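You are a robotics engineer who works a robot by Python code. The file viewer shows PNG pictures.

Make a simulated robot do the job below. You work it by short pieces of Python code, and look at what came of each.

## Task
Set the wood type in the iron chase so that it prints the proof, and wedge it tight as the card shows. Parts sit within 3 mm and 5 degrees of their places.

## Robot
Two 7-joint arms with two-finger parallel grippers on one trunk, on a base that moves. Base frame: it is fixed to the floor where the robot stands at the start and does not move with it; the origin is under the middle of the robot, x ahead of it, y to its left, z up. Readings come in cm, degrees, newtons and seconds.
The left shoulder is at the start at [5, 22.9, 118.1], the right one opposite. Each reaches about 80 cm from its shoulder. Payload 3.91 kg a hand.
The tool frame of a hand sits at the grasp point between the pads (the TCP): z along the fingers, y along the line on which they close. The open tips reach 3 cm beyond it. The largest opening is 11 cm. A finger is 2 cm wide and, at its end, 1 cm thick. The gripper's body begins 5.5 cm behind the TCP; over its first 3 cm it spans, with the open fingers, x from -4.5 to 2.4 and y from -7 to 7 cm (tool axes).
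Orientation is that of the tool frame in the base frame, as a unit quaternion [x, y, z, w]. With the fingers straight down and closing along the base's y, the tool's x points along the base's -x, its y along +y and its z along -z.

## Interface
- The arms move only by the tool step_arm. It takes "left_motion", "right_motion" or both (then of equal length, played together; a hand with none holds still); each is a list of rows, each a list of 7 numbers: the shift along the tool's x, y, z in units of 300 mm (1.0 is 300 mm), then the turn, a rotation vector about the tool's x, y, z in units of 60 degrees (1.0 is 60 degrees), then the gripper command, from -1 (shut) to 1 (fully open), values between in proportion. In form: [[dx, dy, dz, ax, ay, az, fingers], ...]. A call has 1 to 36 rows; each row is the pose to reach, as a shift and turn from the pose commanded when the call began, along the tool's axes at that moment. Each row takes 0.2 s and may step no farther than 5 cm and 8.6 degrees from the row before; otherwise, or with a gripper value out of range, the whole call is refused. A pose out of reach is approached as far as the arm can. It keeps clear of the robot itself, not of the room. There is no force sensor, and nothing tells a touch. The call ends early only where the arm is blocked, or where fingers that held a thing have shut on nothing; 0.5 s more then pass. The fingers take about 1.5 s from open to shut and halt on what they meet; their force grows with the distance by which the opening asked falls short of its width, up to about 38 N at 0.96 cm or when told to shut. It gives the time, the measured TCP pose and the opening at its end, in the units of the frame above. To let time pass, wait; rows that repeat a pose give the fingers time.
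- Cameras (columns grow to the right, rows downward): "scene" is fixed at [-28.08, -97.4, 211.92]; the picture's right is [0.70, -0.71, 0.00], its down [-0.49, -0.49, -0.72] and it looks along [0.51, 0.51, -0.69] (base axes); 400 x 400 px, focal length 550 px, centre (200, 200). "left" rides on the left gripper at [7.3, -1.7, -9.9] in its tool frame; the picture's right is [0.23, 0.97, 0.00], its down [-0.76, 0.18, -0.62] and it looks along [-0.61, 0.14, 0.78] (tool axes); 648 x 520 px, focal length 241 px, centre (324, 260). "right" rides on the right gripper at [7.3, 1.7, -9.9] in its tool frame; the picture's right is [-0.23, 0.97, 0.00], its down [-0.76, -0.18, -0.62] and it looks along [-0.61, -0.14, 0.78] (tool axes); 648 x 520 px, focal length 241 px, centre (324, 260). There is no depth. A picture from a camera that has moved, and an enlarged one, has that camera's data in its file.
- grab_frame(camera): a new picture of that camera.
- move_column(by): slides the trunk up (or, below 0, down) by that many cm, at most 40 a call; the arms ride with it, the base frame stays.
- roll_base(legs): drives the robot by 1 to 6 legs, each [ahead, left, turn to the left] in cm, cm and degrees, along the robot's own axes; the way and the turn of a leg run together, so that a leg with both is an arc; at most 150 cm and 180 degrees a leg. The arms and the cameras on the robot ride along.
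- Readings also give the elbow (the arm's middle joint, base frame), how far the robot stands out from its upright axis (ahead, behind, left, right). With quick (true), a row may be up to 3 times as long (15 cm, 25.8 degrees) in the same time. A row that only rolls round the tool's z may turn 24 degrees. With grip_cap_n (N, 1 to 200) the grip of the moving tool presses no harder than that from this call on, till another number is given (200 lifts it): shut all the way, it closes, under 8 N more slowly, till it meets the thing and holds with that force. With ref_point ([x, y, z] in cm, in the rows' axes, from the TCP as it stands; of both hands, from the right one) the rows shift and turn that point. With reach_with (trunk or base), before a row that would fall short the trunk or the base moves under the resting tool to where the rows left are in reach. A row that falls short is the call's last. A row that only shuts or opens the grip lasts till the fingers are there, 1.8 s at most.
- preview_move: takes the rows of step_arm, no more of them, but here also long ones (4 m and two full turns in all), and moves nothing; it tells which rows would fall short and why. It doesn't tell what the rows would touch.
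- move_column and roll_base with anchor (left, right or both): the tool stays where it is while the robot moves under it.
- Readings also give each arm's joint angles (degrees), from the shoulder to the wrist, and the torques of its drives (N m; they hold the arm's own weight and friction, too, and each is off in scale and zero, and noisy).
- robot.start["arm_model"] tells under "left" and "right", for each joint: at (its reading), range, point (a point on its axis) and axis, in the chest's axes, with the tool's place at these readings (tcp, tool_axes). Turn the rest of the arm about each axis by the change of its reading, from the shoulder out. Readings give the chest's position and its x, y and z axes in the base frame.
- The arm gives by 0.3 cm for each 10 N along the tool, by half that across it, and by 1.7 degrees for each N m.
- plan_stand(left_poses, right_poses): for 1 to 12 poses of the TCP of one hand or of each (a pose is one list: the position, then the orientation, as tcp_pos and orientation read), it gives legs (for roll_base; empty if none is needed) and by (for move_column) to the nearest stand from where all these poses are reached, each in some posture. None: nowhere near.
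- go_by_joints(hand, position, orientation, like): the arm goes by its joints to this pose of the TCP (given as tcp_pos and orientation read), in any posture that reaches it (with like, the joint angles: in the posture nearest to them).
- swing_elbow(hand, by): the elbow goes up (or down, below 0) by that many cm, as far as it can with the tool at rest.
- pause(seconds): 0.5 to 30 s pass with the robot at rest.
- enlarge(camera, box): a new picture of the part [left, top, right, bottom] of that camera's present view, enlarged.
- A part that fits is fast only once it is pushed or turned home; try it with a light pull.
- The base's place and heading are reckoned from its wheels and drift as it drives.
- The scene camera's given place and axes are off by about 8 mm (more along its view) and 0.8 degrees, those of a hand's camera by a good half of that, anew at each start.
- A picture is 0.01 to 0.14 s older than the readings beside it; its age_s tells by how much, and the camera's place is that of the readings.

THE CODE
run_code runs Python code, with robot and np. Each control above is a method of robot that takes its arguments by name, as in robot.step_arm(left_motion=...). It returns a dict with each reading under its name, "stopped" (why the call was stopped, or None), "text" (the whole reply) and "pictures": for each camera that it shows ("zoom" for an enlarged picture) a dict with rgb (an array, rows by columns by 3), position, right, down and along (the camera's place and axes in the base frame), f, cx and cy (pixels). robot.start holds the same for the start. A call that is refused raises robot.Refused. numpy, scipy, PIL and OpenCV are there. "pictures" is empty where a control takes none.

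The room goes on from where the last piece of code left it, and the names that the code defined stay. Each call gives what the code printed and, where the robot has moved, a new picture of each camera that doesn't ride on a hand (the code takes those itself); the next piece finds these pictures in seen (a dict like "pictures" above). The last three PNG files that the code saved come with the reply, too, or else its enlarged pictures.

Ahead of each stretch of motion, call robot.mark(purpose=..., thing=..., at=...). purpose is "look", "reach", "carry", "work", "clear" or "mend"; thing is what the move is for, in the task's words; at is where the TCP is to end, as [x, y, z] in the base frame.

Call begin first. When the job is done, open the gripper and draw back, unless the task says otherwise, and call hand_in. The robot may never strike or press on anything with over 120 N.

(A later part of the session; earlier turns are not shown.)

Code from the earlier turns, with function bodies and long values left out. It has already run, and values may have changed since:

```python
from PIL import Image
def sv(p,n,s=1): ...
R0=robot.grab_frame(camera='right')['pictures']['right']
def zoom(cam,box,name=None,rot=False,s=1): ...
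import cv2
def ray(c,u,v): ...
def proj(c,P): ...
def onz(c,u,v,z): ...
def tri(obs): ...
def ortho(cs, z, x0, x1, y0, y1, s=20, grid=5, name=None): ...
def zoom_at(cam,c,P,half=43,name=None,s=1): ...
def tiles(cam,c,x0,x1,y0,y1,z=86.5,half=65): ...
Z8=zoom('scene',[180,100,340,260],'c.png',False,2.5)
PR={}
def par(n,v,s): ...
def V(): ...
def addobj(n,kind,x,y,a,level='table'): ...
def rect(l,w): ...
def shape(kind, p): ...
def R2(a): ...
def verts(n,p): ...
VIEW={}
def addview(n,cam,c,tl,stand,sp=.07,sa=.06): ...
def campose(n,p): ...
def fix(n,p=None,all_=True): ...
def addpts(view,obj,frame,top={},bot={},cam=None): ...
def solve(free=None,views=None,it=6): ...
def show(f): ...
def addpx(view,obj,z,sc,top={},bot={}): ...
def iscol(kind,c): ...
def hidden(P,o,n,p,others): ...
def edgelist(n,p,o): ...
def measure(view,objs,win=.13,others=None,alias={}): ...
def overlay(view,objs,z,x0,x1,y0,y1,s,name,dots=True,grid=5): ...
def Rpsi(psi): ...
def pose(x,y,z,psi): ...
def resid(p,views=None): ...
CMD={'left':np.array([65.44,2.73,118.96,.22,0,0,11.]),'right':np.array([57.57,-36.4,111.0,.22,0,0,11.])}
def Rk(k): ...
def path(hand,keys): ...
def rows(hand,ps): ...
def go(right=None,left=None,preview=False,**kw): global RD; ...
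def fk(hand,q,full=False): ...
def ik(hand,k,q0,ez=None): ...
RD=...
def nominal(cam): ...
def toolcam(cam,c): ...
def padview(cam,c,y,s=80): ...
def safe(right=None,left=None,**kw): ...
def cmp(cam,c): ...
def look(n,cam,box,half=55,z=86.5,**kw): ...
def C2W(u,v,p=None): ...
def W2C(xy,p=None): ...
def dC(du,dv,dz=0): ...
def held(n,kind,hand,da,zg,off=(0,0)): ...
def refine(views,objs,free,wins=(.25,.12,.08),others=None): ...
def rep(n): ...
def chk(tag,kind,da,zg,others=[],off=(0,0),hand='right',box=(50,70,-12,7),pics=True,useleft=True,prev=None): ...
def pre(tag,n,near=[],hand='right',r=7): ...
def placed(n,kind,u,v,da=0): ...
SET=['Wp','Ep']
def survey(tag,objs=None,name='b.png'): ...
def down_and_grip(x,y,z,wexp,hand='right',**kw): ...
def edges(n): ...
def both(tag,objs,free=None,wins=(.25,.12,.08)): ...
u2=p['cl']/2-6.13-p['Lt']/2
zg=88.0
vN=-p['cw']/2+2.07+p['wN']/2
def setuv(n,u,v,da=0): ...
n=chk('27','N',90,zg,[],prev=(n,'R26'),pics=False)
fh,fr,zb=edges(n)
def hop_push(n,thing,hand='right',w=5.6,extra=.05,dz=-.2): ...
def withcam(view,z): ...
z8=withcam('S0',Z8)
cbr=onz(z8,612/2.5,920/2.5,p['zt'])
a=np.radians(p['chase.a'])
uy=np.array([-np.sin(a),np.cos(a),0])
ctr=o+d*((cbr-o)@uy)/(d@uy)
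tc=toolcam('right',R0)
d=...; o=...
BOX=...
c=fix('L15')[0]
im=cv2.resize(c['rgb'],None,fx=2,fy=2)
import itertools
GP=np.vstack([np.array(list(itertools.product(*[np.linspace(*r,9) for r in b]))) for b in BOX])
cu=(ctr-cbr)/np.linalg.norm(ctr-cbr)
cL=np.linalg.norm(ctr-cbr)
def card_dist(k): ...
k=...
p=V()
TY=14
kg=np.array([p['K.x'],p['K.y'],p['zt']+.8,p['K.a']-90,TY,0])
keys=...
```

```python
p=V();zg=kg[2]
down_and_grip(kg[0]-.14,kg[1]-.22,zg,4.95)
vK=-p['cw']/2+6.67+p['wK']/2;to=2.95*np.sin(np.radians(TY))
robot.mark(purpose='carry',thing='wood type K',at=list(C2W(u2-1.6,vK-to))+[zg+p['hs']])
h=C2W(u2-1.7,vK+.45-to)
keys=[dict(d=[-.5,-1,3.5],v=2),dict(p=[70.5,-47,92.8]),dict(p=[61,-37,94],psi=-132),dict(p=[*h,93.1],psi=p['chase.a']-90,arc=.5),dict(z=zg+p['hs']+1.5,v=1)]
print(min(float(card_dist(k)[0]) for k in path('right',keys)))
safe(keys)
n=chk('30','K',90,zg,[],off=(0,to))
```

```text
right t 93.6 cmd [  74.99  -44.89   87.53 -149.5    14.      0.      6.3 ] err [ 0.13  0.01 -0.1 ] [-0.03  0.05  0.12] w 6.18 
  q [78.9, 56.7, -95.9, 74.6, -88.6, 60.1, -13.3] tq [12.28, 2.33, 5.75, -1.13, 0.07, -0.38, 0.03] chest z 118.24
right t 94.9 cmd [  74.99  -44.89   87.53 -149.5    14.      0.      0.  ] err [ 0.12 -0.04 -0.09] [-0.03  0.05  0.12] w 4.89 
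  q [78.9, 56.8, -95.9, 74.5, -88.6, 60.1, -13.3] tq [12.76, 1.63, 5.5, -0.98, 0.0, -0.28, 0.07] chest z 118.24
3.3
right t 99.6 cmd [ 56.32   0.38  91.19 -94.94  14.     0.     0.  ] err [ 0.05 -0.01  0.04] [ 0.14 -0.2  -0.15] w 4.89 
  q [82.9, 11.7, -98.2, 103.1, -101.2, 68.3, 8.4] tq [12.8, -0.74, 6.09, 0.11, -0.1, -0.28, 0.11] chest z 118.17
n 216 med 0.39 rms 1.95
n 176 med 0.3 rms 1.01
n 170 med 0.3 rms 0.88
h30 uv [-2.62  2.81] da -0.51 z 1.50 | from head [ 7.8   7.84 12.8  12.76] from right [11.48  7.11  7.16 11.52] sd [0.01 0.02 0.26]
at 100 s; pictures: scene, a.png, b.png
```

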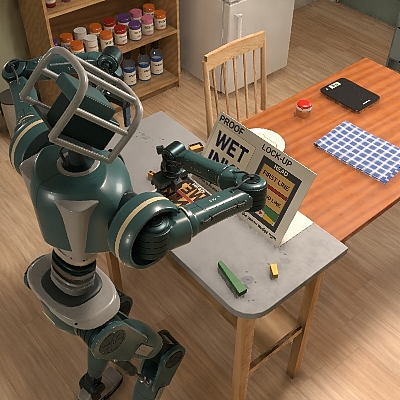

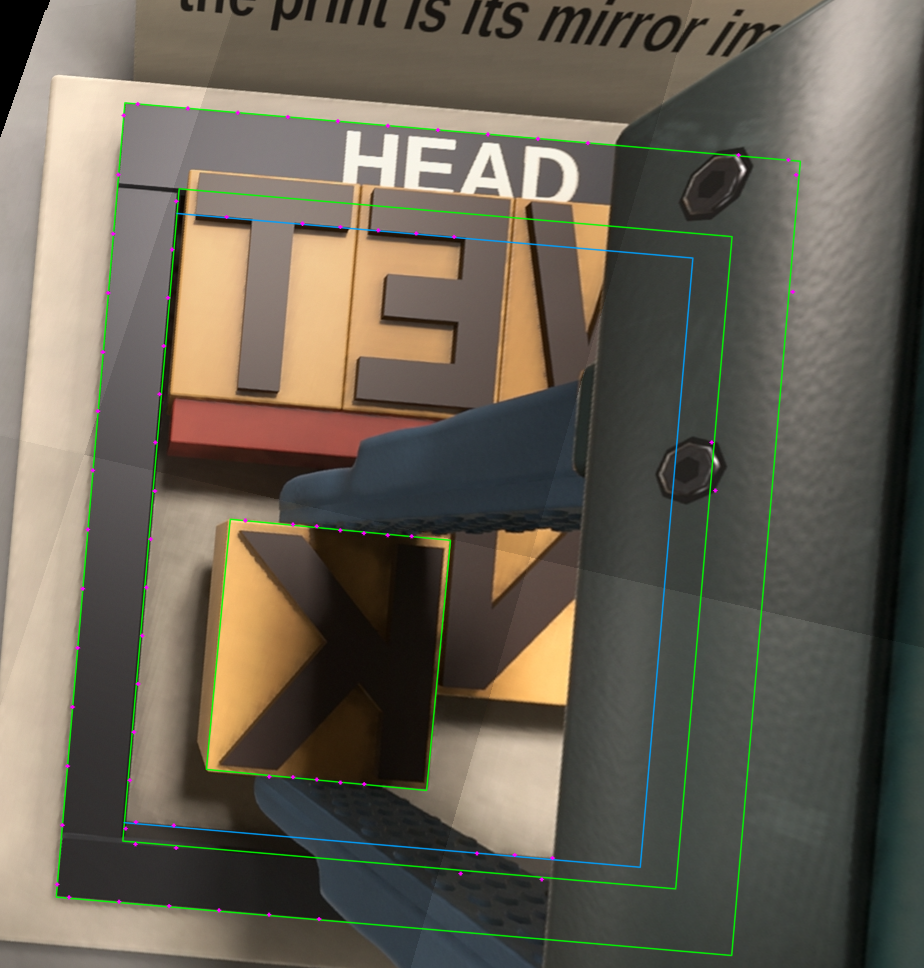

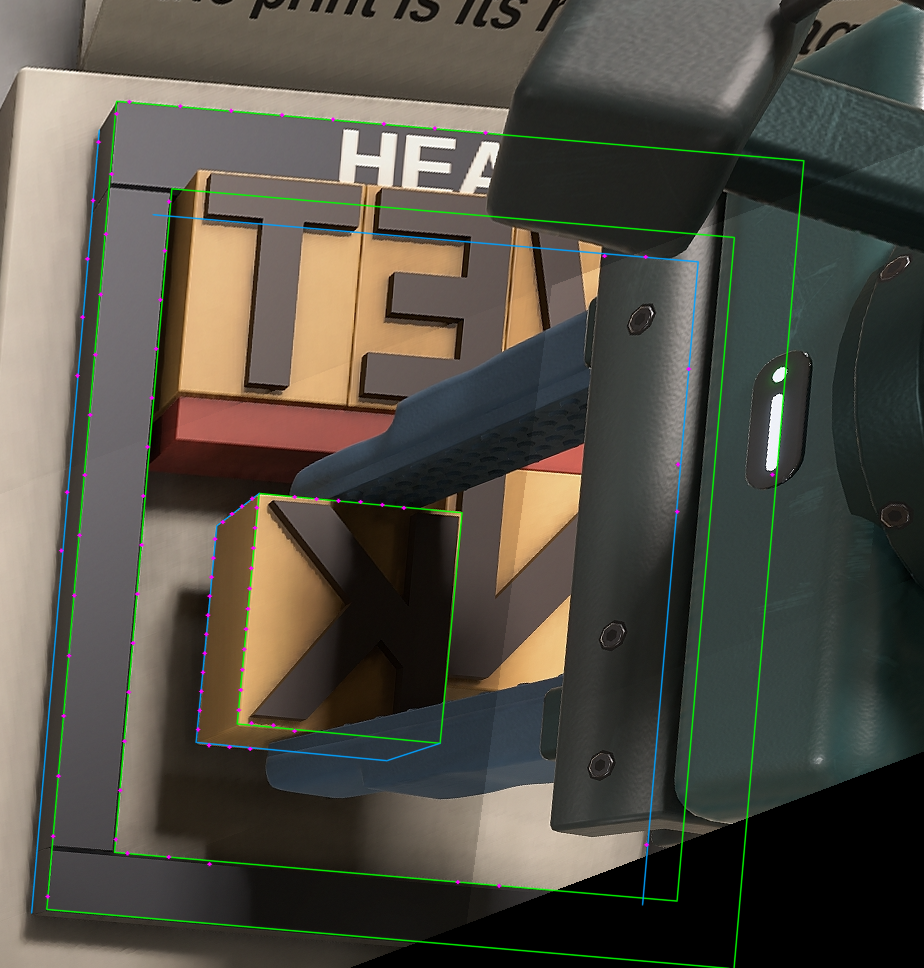

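```python
safe([dict(d=dC(.03,-.15,-.9),v=.95,psi=CMD['right'][3]+.4),dict(d=dC(.03,-.37,-.46)),dict(d=dC(0,0,-.14))])
n=chk('31','K',90,zg,[],prev=(n,'R30'),pics=False)
fh,fr,zb=edges(n)
assert zb<.15 and fr.max()<11.1
def hop_push(n,thing,hand='right',w=5.6,extra=.08,dz=-.2,lift=1.9):
    fh,fr,zb=edges(n);gap=fh[:2].mean()-6.13;back=w/2+1.1+2.48+.45
    robot.mark(purpose='work',thing=thing,at=list(CMD[hand][:3]+dC(-back+.45+gap,0,dz)))
    go(**{hand:[dict(w=w),dict(d=[0,0,lift],v=1.25),dict(d=dC(-back,0,0),v=2.4,arc=.4),dict(n=1),dict(d=[0,0,-lift+dz],v=1.2),dict(d=dC(.45+gap+extra,0,0),v=.55)]})
hop_push(n,'wood type K',lift=2.4,dz=.1)
placed('Kp','K',-.97,vK);SET.append('Kp')
both('32',['Kp'])
```

```text
right t 100.6 cmd [ 56.34  -0.14  89.69 -94.54  14.     0.     0.  ] err [ 0.07 -0.04  0.15] [ 0.15 -0.1  -0.05] w 4.89 
  q [81.4, 12.5, -99.4, 102.9, -102.7, 67.0, 7.3] tq [11.95, -0.8, 5.53, -0.29, -0.13, -0.26, 0.02] chest z 118.17
n 140 med 0.32 rms 1.24
n 157 med 0.23 rms 0.78
h31 uv [-2.53  2.32] da 0.20 z -0.01 | from head [ 7.73  7.72 12.68 12.69] from right [11.02  6.66  6.64 11.  ] sd [0.01 0.01 0.23]
right t 103.9 cmd [ 51.65   0.26  89.79 -94.54  14.     0.     5.6 ] err [ 0.03 -0.01 -0.04] [ 0.15 -0.08 -0.21] w 5.61 
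  q [80.9, 11.4, -100.5, 110.7, -107.1, 68.3, 17.0] tq [11.72, -1.21, 5.67, -0.05, -0.1, -0.29, 0.06] chest z 118.17
n 161 med 0.38 rms 2.67
n 134 med 0.26 rms 1.05
n 130 med 0.24 rms 0.87
Kp uv [-0.95  2.36] da -0.05 z 0.00 | from head [ 6.15  6.15 11.11 11.11] from right [11.05  6.68  6.69 11.05] sd [0.01 0.01 0.37]
at 104 s; pictures: scene, a.png, b.png
```

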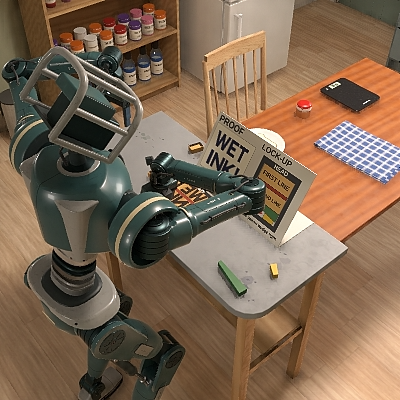

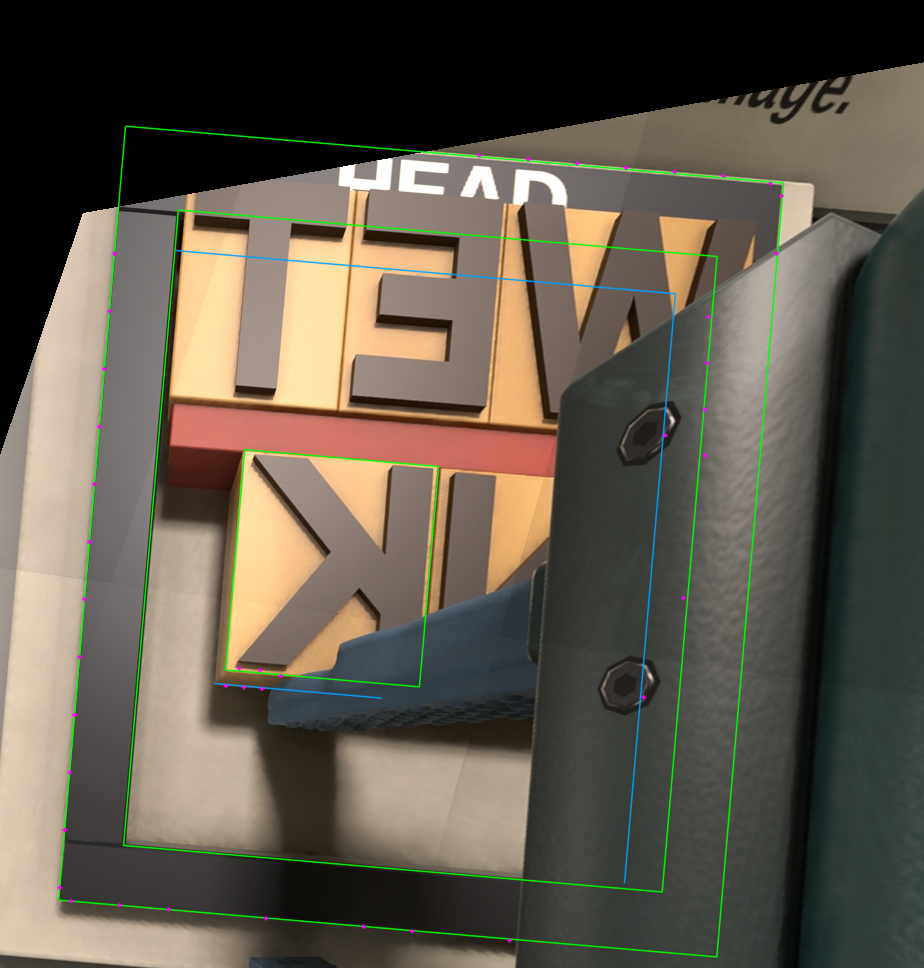

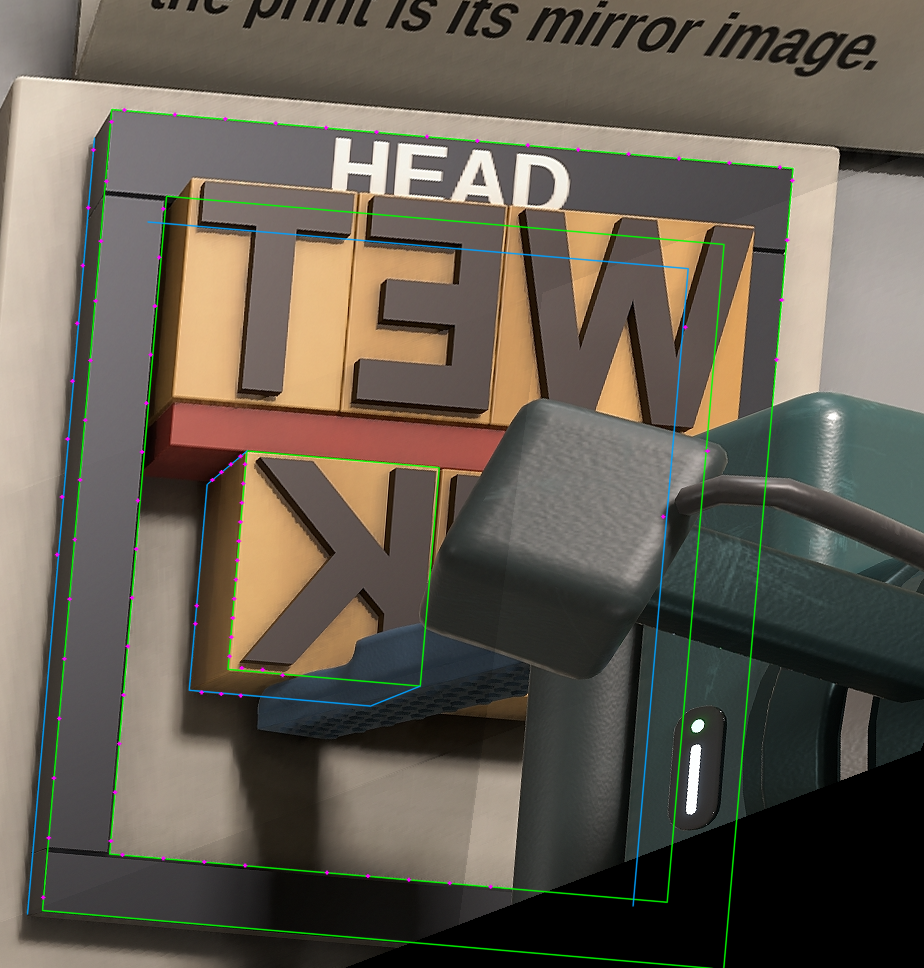

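```python
p=V()
ge=np.array([p['!.x'],p['!.y']])+R2(p['!.a'])@[0,.4]
gg=np.array([p['green.x'],p['green.y']])+R2(p['green.a'])@[-.9,1.2]
robot.mark(purpose='reach',thing='wood type ! (left hand) and green wedge (right hand)',at=[*ge,88.25])
safe(right=[dict(d=dC(-.3,0,1.2)),dict(z=93.3,v=2.6),dict(p=[gg[0]+.3,gg[1]+2.5,92.3],psi=p['green.a']-93.65,ty=0,w=3.4,arc=1),dict(p=[*gg,90.3],n=2)],
     left=[dict(n=4),dict(p=[ge[0]-.6,ge[1]+.6,93],psi=p['!.a']+90,w=6.3),dict(p=[*ge,90.5],n=2)])
m=pre('33','!',['chase'],'left',r=12)
sv(VIEW['L33']['c'],'l.png',1.5)
```

```text
right t 107.0 cmd [  49.19  -33.56   90.3  -104.53    0.      0.      3.4 ] err [ 0.08  0.03 -0.03] [-0.14  0.18 -0.01] w 3.35 
  q [88.8, 74.0, -110.0, 136.7, -105.8, 76.0, -10.7] tq [7.15, -0.52, 4.1, 0.26, -0.01, 0.02, 0.14] chest z 118.15
left t 107.0 cmd [63.07 14.15 90.5   7.65  0.    0.    6.3 ] err [ 0.06 -0.07  0.16] [0.1  0.24 0.15] w 6.4 
  q [88.1, 48.5, -103.3, 107.1, -95.5, 76.5, -113.1] tq [13.77, -0.58, 6.82, 0.59, 0.11, 0.14, -0.05] chest z 118.15
n 85 med 0.46 rms 2.55
n 80 med 0.37 rms 0.69
n 75 med 0.36 rms 0.6
moved by [-0.02 -0.06  0.37] n 46
cam fit-cmd [ 0.08 -0.11  0.14]
at 107 s; pictures: scene, a.png, l.png
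```

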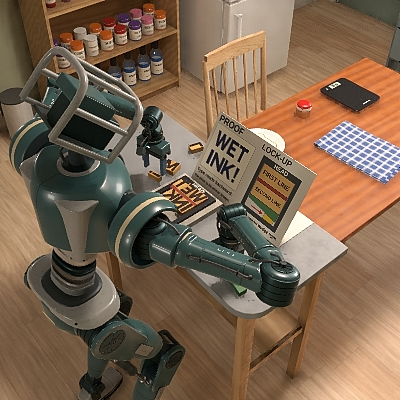

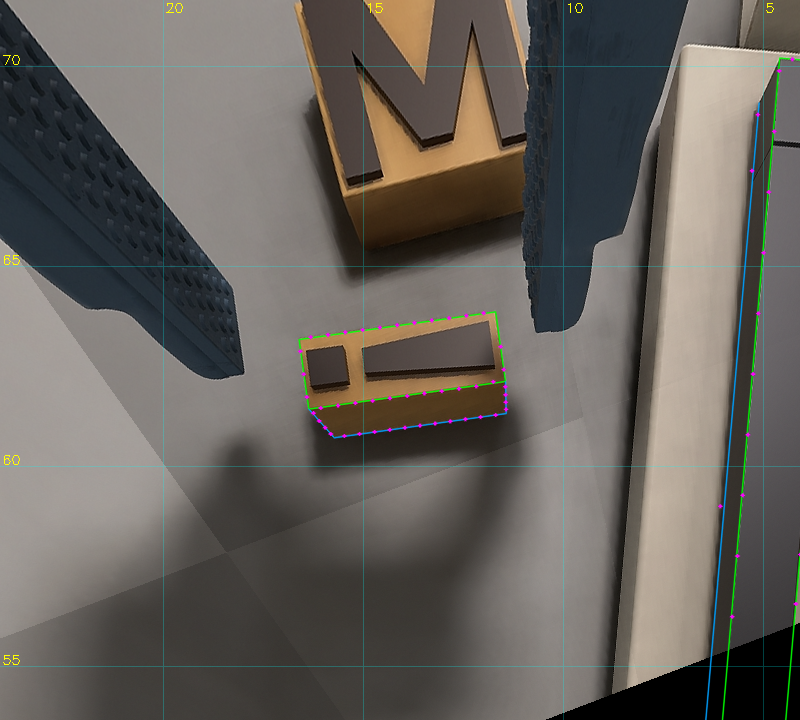

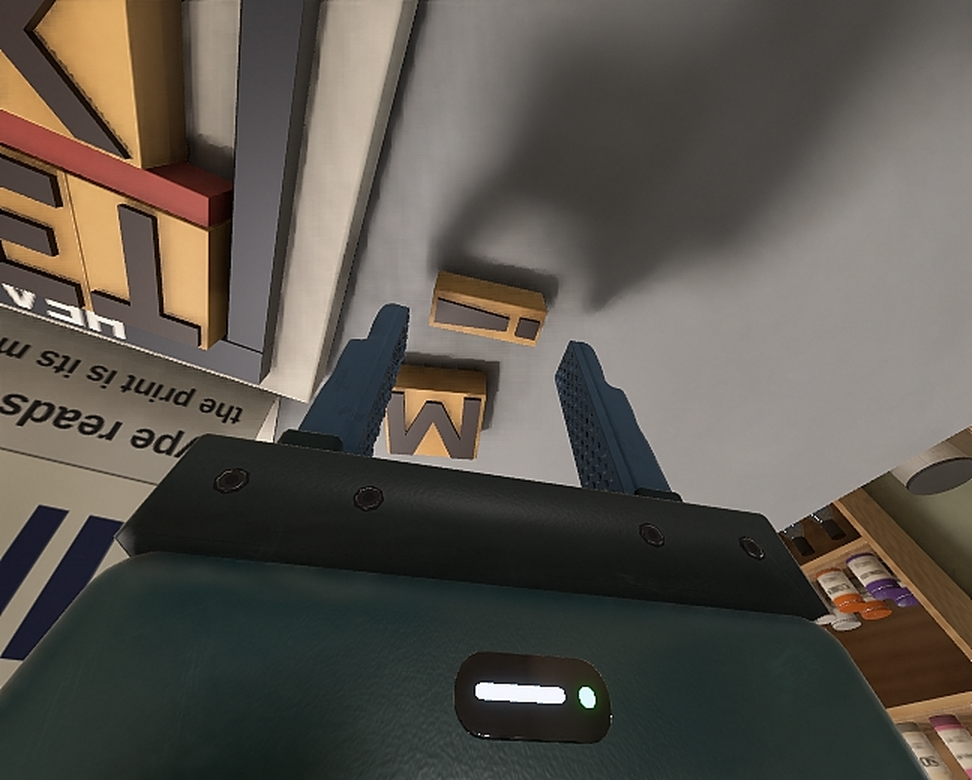

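```python
p=V();zg=88.25
down_and_grip(ge[0]-.07,ge[1]+.03,zg,4.95,hand='left',psi=7.8)
vX=5.46
robot.mark(purpose='carry',thing='wood type !',at=list(C2W(u2-1.6,vX+.4))+[zg+p['hs']])
h=C2W(u2-1.65,vX+.4+.45)
safe(left=[dict(d=[-.4,0,4.6],v=2.3),dict(p=[*h,93.2],psi=p['chase.a']+90,arc=.7),dict(z=zg+p['hs']+1.65,v=.7)])
def chkL(tag,prev=None):
    n='h'+tag;look('L'+tag,'left',(49,68,-8,9),half=90,z=87);held(n,'!','left',-90,zg,(0,-.4))
    if prev:
        p=V();d=CMD['left']-VIEW[prev[1]]['cmd']['left']
        for k,dd in zip('xyza',d): PR[n+'.'+k][0]=PR[n+'.'+k][1]=p[prev[0]+'.'+k]+dd
    refine(['L'+tag],['chase',n,'Kp'],[n],others=['chase',n]+SET);overlay('L'+tag,['chase',n,'Kp'],88,48,66,-8,10,54,'a.png',grid=0);return n
n=chkL('34')
```

```text
left t 108.1 cmd [63.   14.18 88.25  7.8   0.    0.    6.3 ] err [ 0.02 -0.17 -0.03] [ 0.1   0.24 -0.  ] w 6.4 
  q [85.5, 47.9, -104.3, 106.0, -97.9, 74.0, -112.9] tq [13.16, -0.29, 6.81, 0.37, 0.12, 0.18, -0.08] chest z 118.15
left t 109.2 cmd [63.   14.18 88.25  7.8   0.    0.    0.  ] err [ 0.01 -0.15 -0.09] [ 0.1   0.24 -0.  ] w 4.88 
  q [85.4, 47.9, -104.3, 105.9, -97.9, 74.1, -113.0] tq [13.06, -0.65, 7.2, 0.24, 0.08, 0.17, 0.0] chest z 118.15
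left t 112.5 cmd [56.74  4.59 92.06 85.06  0.    0.    0.  ] err [ 0.08 -0.17 -0.06] [ 0.01  0.16 -0.  ] w 4.88 
  q [87.0, 37.3, -100.6, 117.8, -97.8, 80.3, -13.8] tq [12.72, -0.84, 6.89, 0.22, 0.02, 0.04, -0.08] chest z 118.12
n 92 med 0.42 rms 3.4
n 94 med 0.4 rms 1.0
n 92 med 0.4 rms 0.56
h34 uv [-2.52  5.97] da 0.37 z 1.63 | from head [ 7.72  7.71 12.67 12.68] from right [13.37 11.62 11.59 13.34] sd [0.01 0.02 0.33]
at 113 s; pictures: scene, a.png
```

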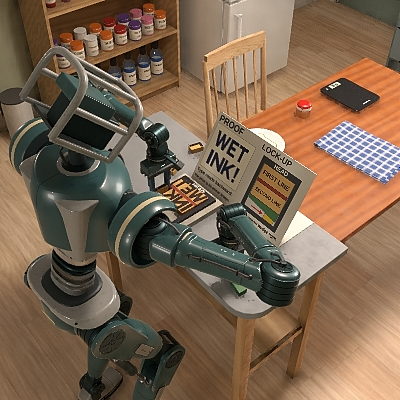

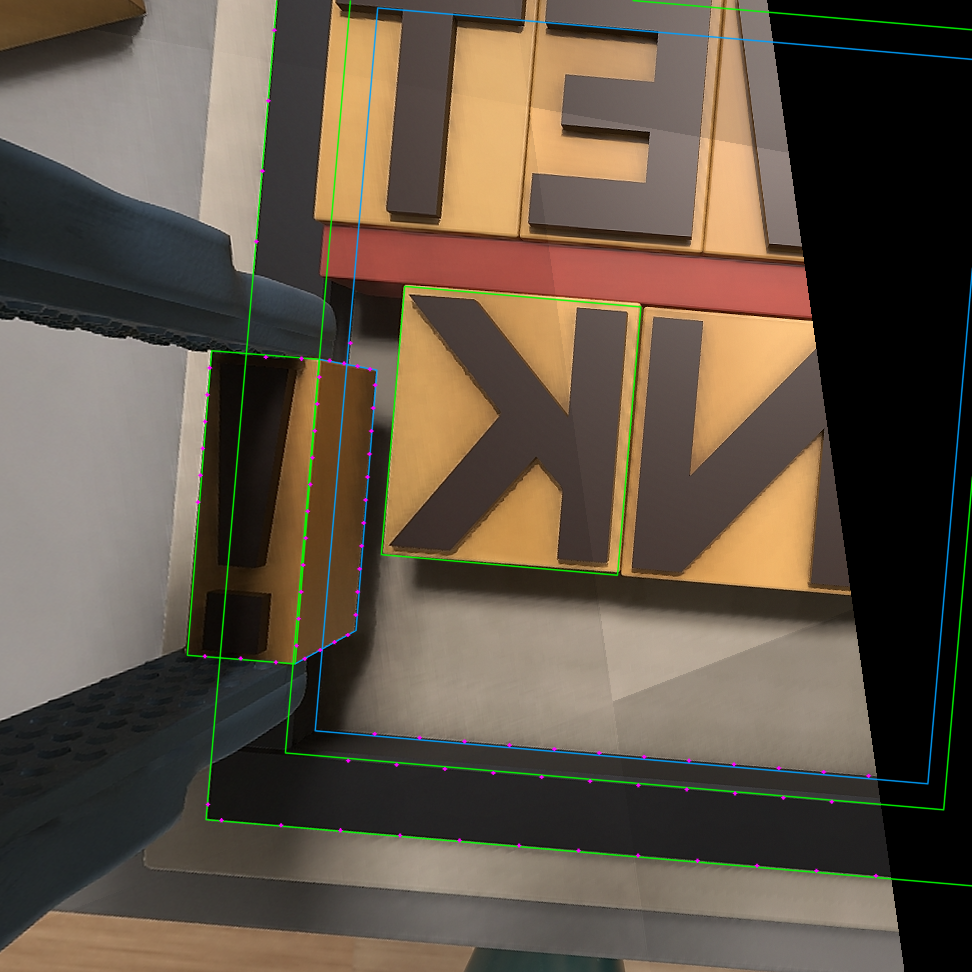

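```python
safe(left=[dict(d=dC(0,-.53,-.25),psi=CMD['left'][3]-.3,n=2)])
n=chkL('35',prev=(n,'L34'))
fh,fr,zb=edges(n)
if fr.max()<12.9:
    safe(left=[dict(d=dC(0,0,-.7),v=.4),dict(d=dC(0,.03,-zb+.7),v=.4)])
    n=chkL('36',prev=(n,'L35'))
```

```text
left t 113.4 cmd [56.69  4.06 91.81 84.76  0.    0.    0.  ] err [ 0.12 -0.09  0.06] [0.   0.   0.13] w 4.88 
  q [86.6, 36.3, -100.6, 117.4, -98.2, 80.1, -13.2] tq [12.43, -0.93, 7.57, 0.2, 0.17, 0.13, 0.0] chest z 118.12
n 81 med 0.44 rms 3.3
n 84 med 0.49 rms 1.09
n 81 med 0.41 rms 0.6
h35 uv [-2.51  5.43] da 0.25 z 1.39 | from head [ 7.71  7.7  12.66 12.67] from right [12.82 11.07 11.05 12.8 ] sd [0.01 0.03 0.32]
left t 114.4 cmd [56.7   4.09 90.42 84.76  0.    0.    0.  ] err [ 0.01 -0.12  0.06] [-0.08  0.08  0.13] w 4.88 
  q [85.1, 36.0, -101.6, 116.6, -100.0, 78.9, -13.4] tq [12.35, 0.13, 6.15, 0.59, -0.05, 0.11, -0.03] chest z 118.13
n 70 med 0.47 rms 3.95
n 74 med 0.45 rms 1.2
n 71 med 0.42 rms 0.64
h36 uv [-2.51  5.49] da 0.78 z -0.04 | from head [ 7.72  7.69 12.65 12.67] from right [12.91 11.15 11.09 12.84] sd [0.01 0.03 0.3 ]
at 114 s; pictures: scene, a.png
```

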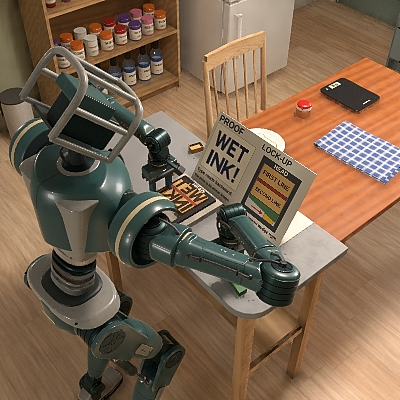

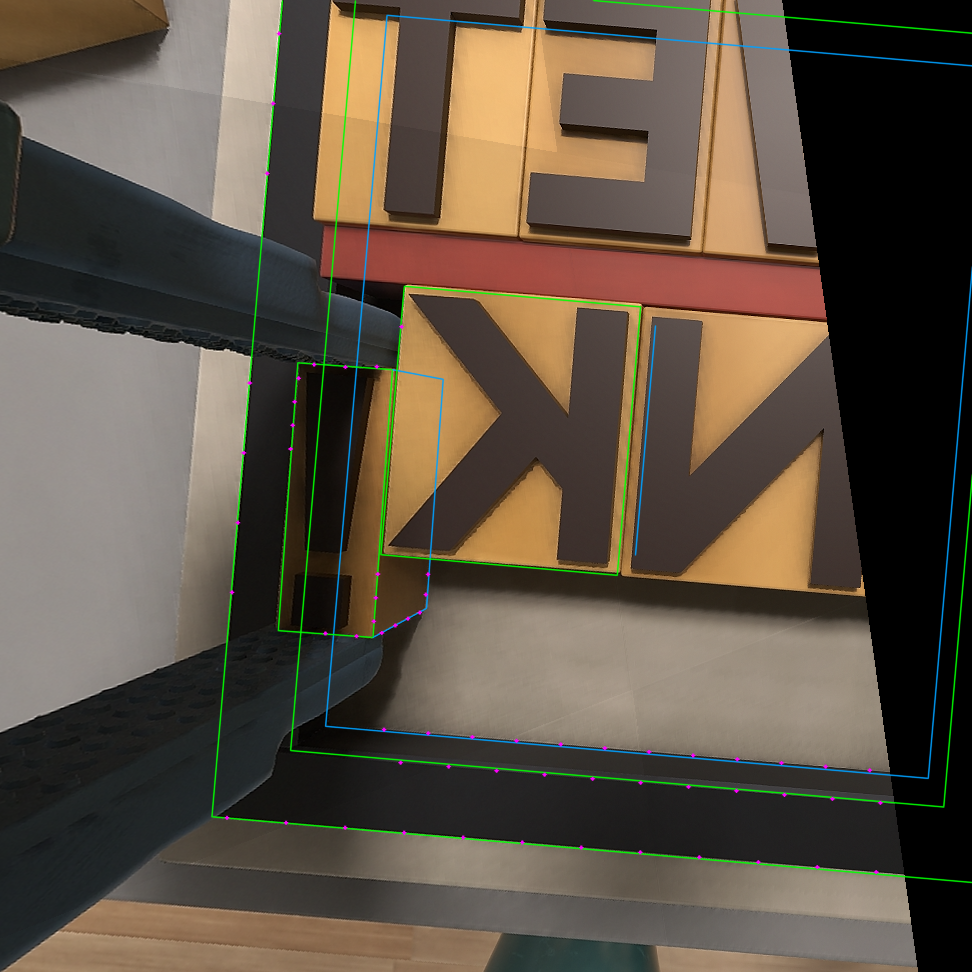

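```python
hop_push(n,'wood type !',hand='left',lift=1.6,dz=.03,extra=.1)
placed('Xp','!',-.97,5.47);SET.append('Xp')
look('L37','left',(49,68,-8,9),half=90,z=87);refine(['L37'],['chase','Xp','Kp'],['Xp'],others=['chase']+SET);overlay('L37',['chase','Xp','Kp'],88,48,66,-8,10,54,'b.png',grid=0)
m=pre('38','green',['yellow'],r=9)
```

```text
left t 117.6 cmd [52.01  4.49 90.45 84.76  0.    0.    5.6 ] err [ 0.04 -0.04 -0.02] [-0.08  0.08  0.13] w 5.58 
  q [84.9, 38.3, -103.2, 126.4, -103.0, 79.3, -5.5] tq [11.4, -1.43, 6.49, 0.86, -0.12, 0.17, -0.03] chest z 118.11
n 72 med 0.41 rms 1.9
n 71 med 0.27 rms 0.84
n 72 med 0.27 rms 0.83
Xp uv [-0.95  5.54] da 0.30 z 0.00 | from head [ 6.16  6.15 11.1  11.11] from right [12.93 11.18 11.15 12.91] sd [0.05 0.02 0.59]
n 60 med 0.05 rms 0.48
n 62 med 0.04 rms 0.21
n 63 med 0.04 rms 0.23
moved by [-0.02 -0.01  0.09] n 23
cam fit-cmd [ 0.11  0.16 -0.02]
at 118 s; pictures: scene, b.png, a.png
```

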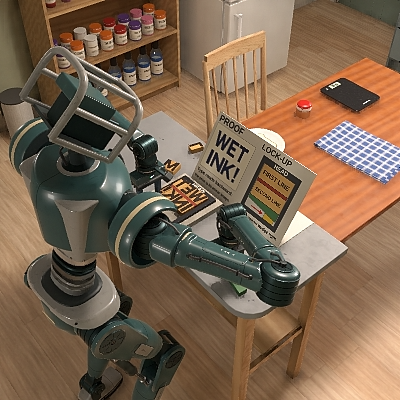

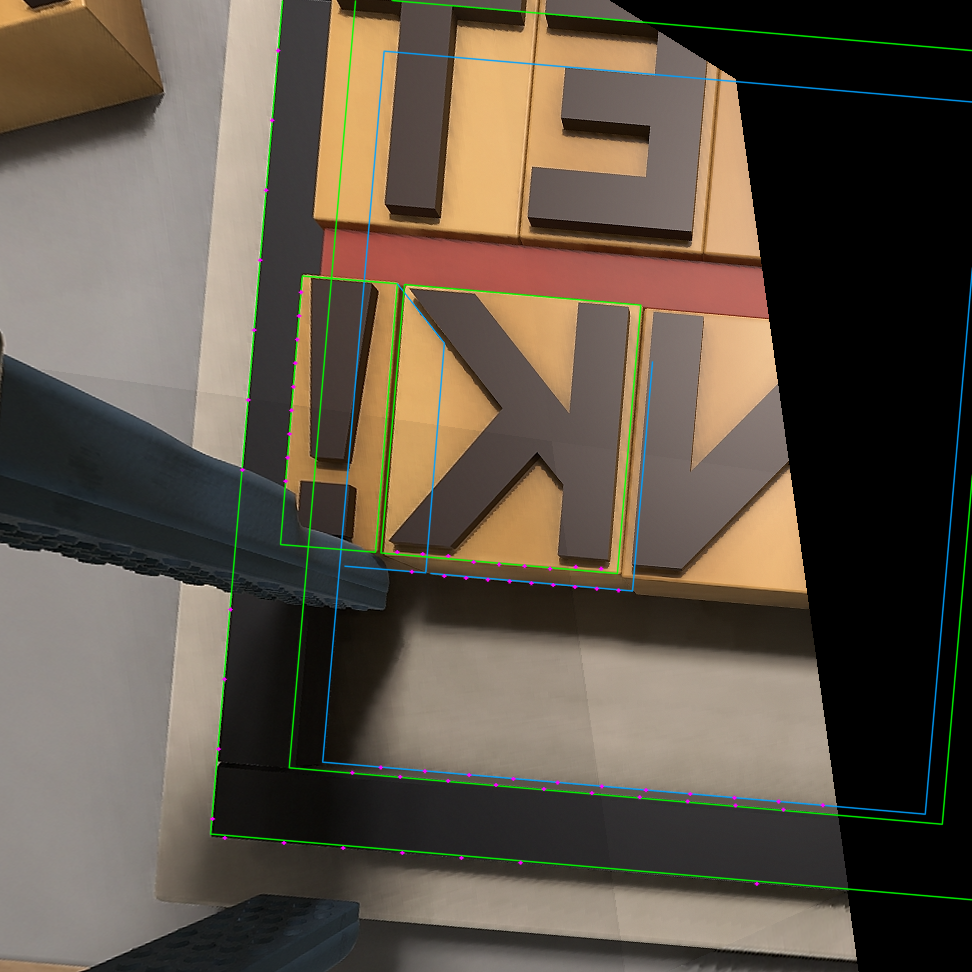

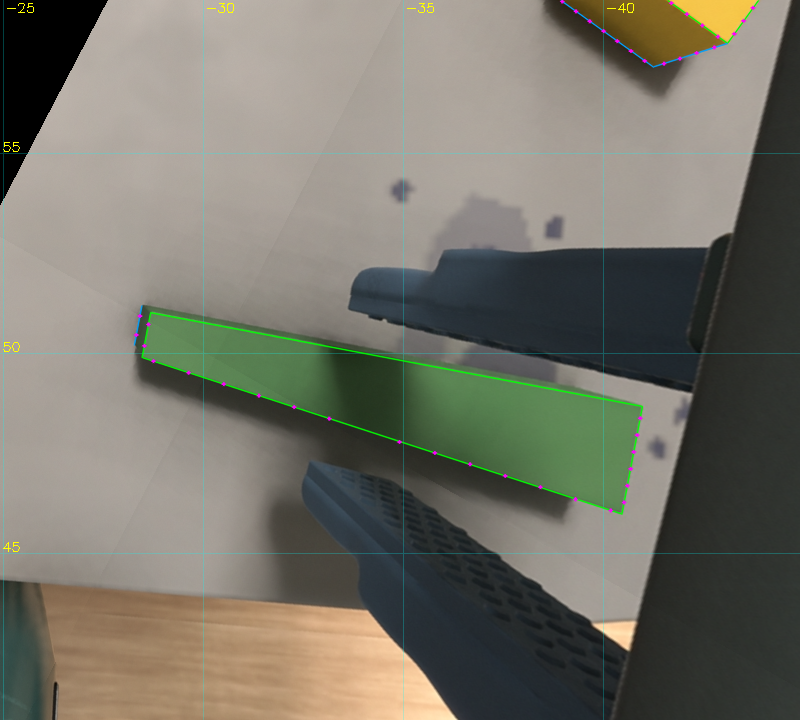

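```python
p=V();zg=88.17
robot.mark(purpose='reach',thing='green wedge (the left hand draws clear)',at=[*gg,zg])
safe(left=[dict(d=dC(-.3,0,1.2)),dict(z=94,v=2.6),dict(p=[51,22,110],psi=4)],right=[dict(n=7),dict(p=[gg[0]-.12,gg[1]-.12,zg],n=4)])
assert abs(RD['right_tcp_pos'][2]-zg)<.3
m=pre('39','green',['yellow'],r=9)
survey('39',['Ip','Np','Kp','Xp'])
```

```text
right t 120.5 cmd [  49.07  -33.68   88.17 -104.53    0.      0.      3.4 ] err [ 0.04 -0.   -0.01] [-0.05  0.25  0.15] w 3.35 
  q [85.5, 72.8, -111.6, 135.1, -109.7, 73.2, -10.0] tq [7.53, 0.98, 4.15, 0.94, -0.04, -0.03, 0.1] chest z 118.16
left t 120.5 cmd [ 51.   22.  110.    4.    0.    0.    5.6] err [0.02 0.1  0.17] [-0.34 -0.13 -0.1 ] w 5.62 
  q [106.4, 75.4, -83.1, 130.7, -71.4, 104.0, -118.3] tq [7.84, -2.69, 5.98, -1.83, 0.17, 0.2, 0.01] chest z 118.16
n 29 med 0.06 rms 3.2
n 30 med 0.09 rms 0.3
n 30 med 0.07 rms 0.22
moved by [-0.   -0.03  0.01] n 14
cam fit-cmd [ 0.2   0.22 -0.17]
n 201 med 0.28 rms 1.46
n 178 med 0.11 rms 0.58
Ip uv [-0.91 -5.45] da -0.09 z 0.00 | from head [ 6.11  6.11 11.07 11.06] from right [2.03 0.06 0.07 2.04] sd [0.01 0.01 0.47]
Np uv [-0.98 -2.18] da 0.03 z 0.00 | from head [ 6.18  6.17 11.13 11.13] from right [6.61 2.05 2.05 6.61] sd [0.01 0.03 0.44]
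Kp uv [-0.93  2.33] da 0.77 z 0.00 | from head [ 6.16  6.1  11.05 11.11] from right [11.05  6.69  6.62 10.98] sd [0.01 0.03 0.54]
Xp uv [-0.91  5.54] da 0.46 z 0.00 | from head [ 6.11  6.1  11.06 11.07] from right [12.94 11.19 11.15 12.9 ] sd [0.01 0.01 0.31]
at 120 s; pictures: scene, a.png, b.png
```

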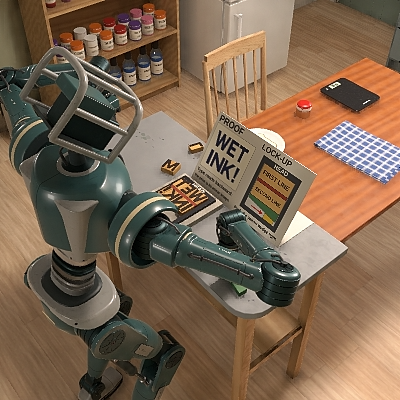

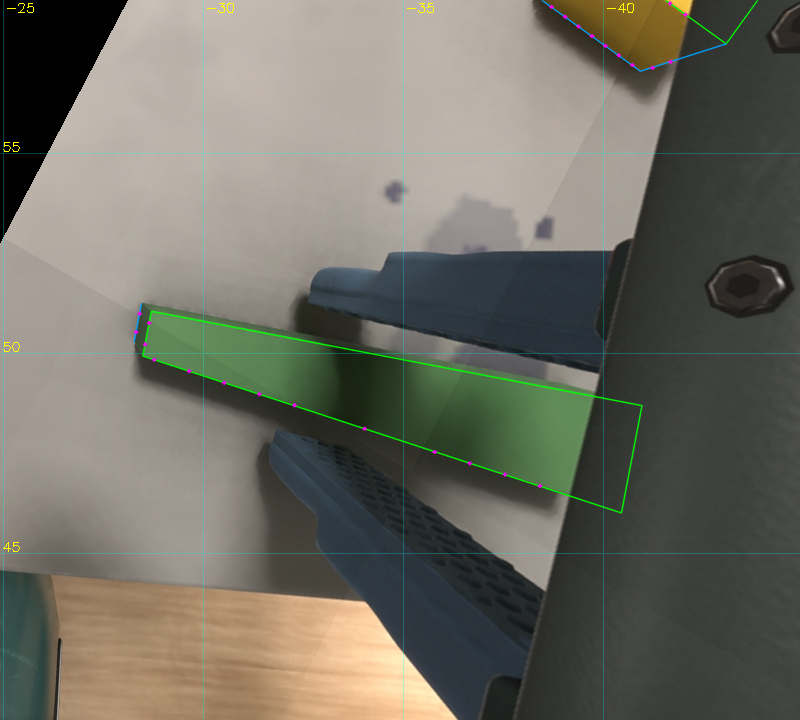

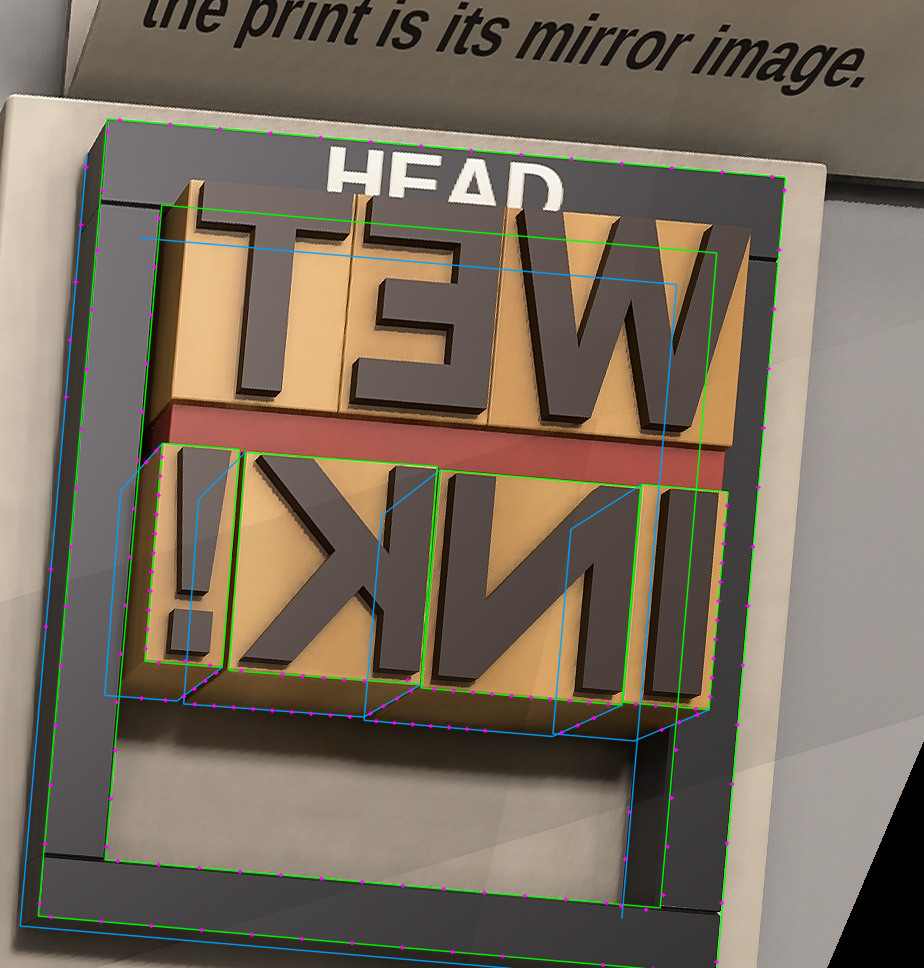

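```python
p=V();zg=88.12
go([dict(w=0)],grip_cap_n=22)
assert 1.6<RD['right_width']<2.1
da=2.2;uv=np.array([p['cl']/2-12.605,.053])+R2(da)@[-.9,1.25];h=C2W(*uv)
robot.mark(purpose='carry',thing='green wedge',at=[*h,zg+p['hs']])
safe([dict(d=[0,.5,4.8],v=1.7),dict(p=[*h,93.3],psi=p['chase.a']+da-93.65,arc=.8),dict(z=zg+p['hs']+1.75,v=.7)])
def chk(tag,kind,da,zg,others=[],off=(0,0),box=(48,62,-12,7),pics=True,prev=None):
    n='h'+tag;vs=['R'+tag,'L'+tag]
    look(vs[0],'right',box,half=90,z=87);look(vs[1],'left',(48,70,-12,7),half=50,z=87)
    held(n,kind,'right',da,zg,off)
    if prev:
        p=V();d=CMD['right']-VIEW[prev[1]]['cmd']['right']
        for k,dd in zip('xyza',d): PR[n+'.'+k][0]=PR[n+'.'+k][1]=p[prev[0]+'.'+k]+dd
    objs=['chase',n]+others
    refine(vs,objs,[n]+others,wins=(.15,.08) if prev else (.25,.12,.08),others=list(set(objs+SET)))
    if pics:
        for v,nm in zip(vs,('a.png','b.png')): overlay(v,objs,87.6,46,64,-12,8,50,nm,grid=0)
    return n
n=chk('40','green',93.65,zg,off=(.9,-1.25))
```

```text
right t 121.6 cmd [  49.07  -33.68   88.17 -104.53    0.      0.      0.  ] err [ 0.04 -0.    0.01] [-0.05  0.25  0.15] w 1.82 
  q [85.5, 72.8, -111.6, 135.1, -109.7, 73.2, -10.0] tq [7.21, 0.64, 3.99, 0.57, -0.07, -0.1, 0.08] chest z 118.16
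right t 125.0 cmd [ 53.02  -0.15  92.03 -96.39   0.     0.     0.  ] err [0.07 0.05 0.14] [-0.16  0.01 -0.1 ] w 1.82 
  q [86.2, 3.7, -99.4, 102.0, -95.7, 81.3, 15.8] tq [12.49, -0.71, 5.92, -0.33, -0.07, -0.1, 0.12] chest z 118.18
n 138 med 0.6 rms 2.29
n 134 med 0.42 rms 0.9
n 130 med 0.38 rms 0.69
h40 uv [-4.97  0.13] da 1.71 z 1.75 | from head [12.84 12.46 15.22 13.99] from right [12.96  0.31  0.23 12.93] sd [0.01 0.01 0.12]
at 125 s; pictures: scene, a.png, b.png
```

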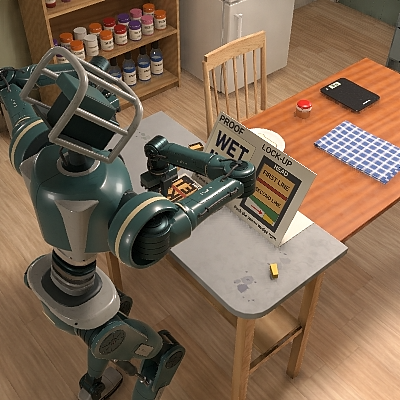

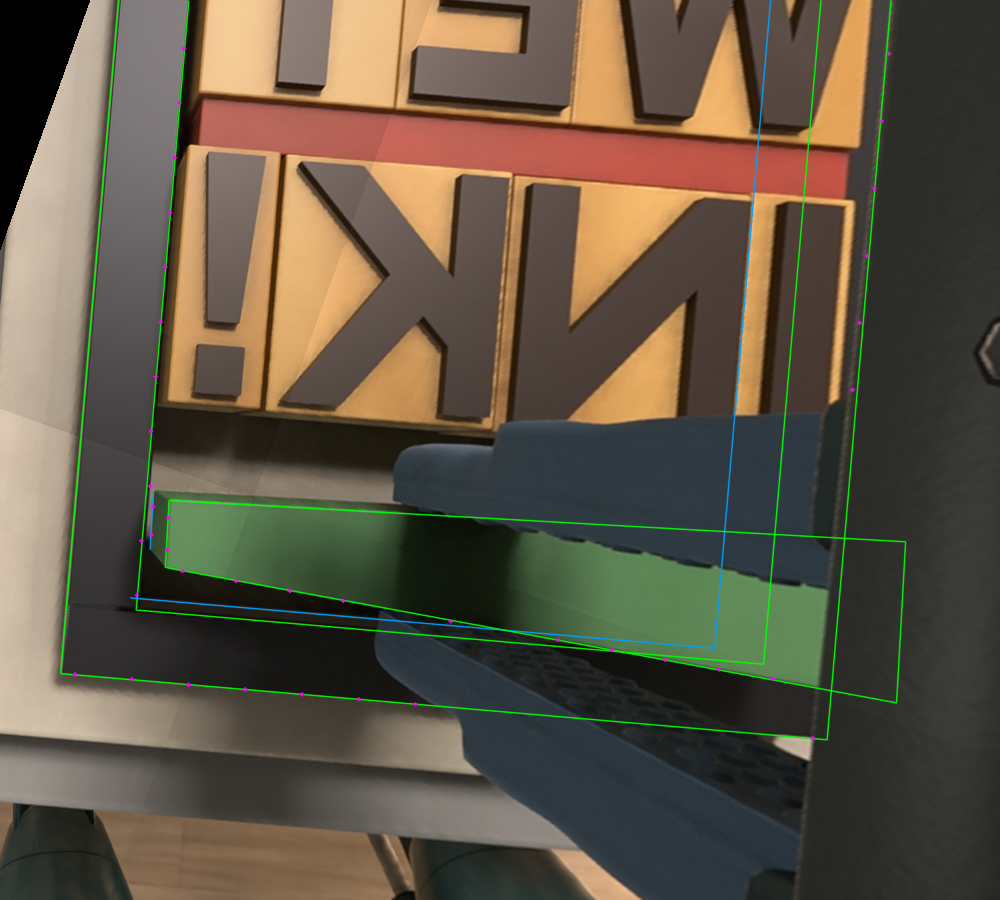

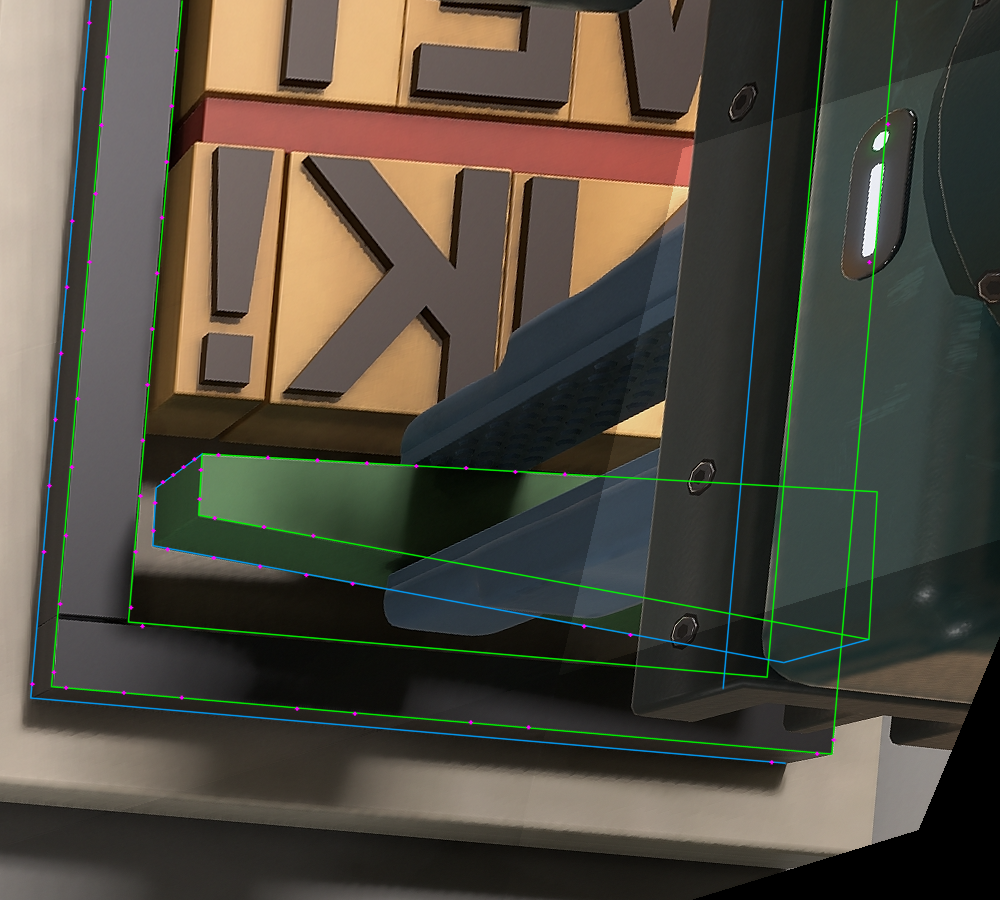

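```python
safe([dict(d=dC(.1,-.06,-.43),psi=CMD['right'][3]+.25)])
n=chk('41','green',93.65,zg,prev=(n,'R40'))
fh,fr,zb=edges(n)
if fr.min()>.08 and fr.max()<12.93 and fh.max()<15.24:
    dv=6.505-(fr.min()+fr.max())/2
    safe([dict(d=dC(0,dv,-.3)),dict(d=dC(0,0,-zb+.3),v=.4)])
    n=chk('42','green',93.65,zg,prev=(n,'R41'))
```

```text
right t 125.5 cmd [ 53.12  -0.22  91.6  -96.14   0.     0.     0.  ] err [ 0.11  0.08 -0.03] [0.09 0.08 0.22] w 1.82 
  q [85.8, 3.8, -100.0, 101.8, -96.3, 80.8, 15.0] tq [12.06, -0.05, 5.82, -0.58, -0.14, -0.11, 0.06] chest z 118.18
n 130 med 0.44 rms 1.09
n 128 med 0.36 rms 0.81
h41 uv [-4.86  0.04] da 2.22 z 1.21 | from head [12.78 12.29 15.06 13.93] from right [12.87  0.22  0.11 12.82] sd [0.01 0.02 0.12]
right t 126.6 cmd [ 53.12  -0.21  90.4  -96.14   0.     0.     0.  ] err [ 0.04 -0.07 -0.09] [0.   0.   0.22] w 1.82 
  q [84.7, 3.7, -101.0, 101.1, -97.5, 79.9, 14.8] tq [12.04, -0.89, 5.63, -0.37, -0.12, -0.13, 0.09] chest z 118.18
n 125 med 0.49 rms 0.9
n 125 med 0.43 rms 0.76
h42 uv [-4.76  0.02] da 2.29 z 0.07 | from head [12.69 12.19 14.95 13.84] from right [12.85  0.2   0.09 12.8 ] sd [0.01 0.01 0.13]
at 127 s; pictures: scene, a.png, b.png
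```

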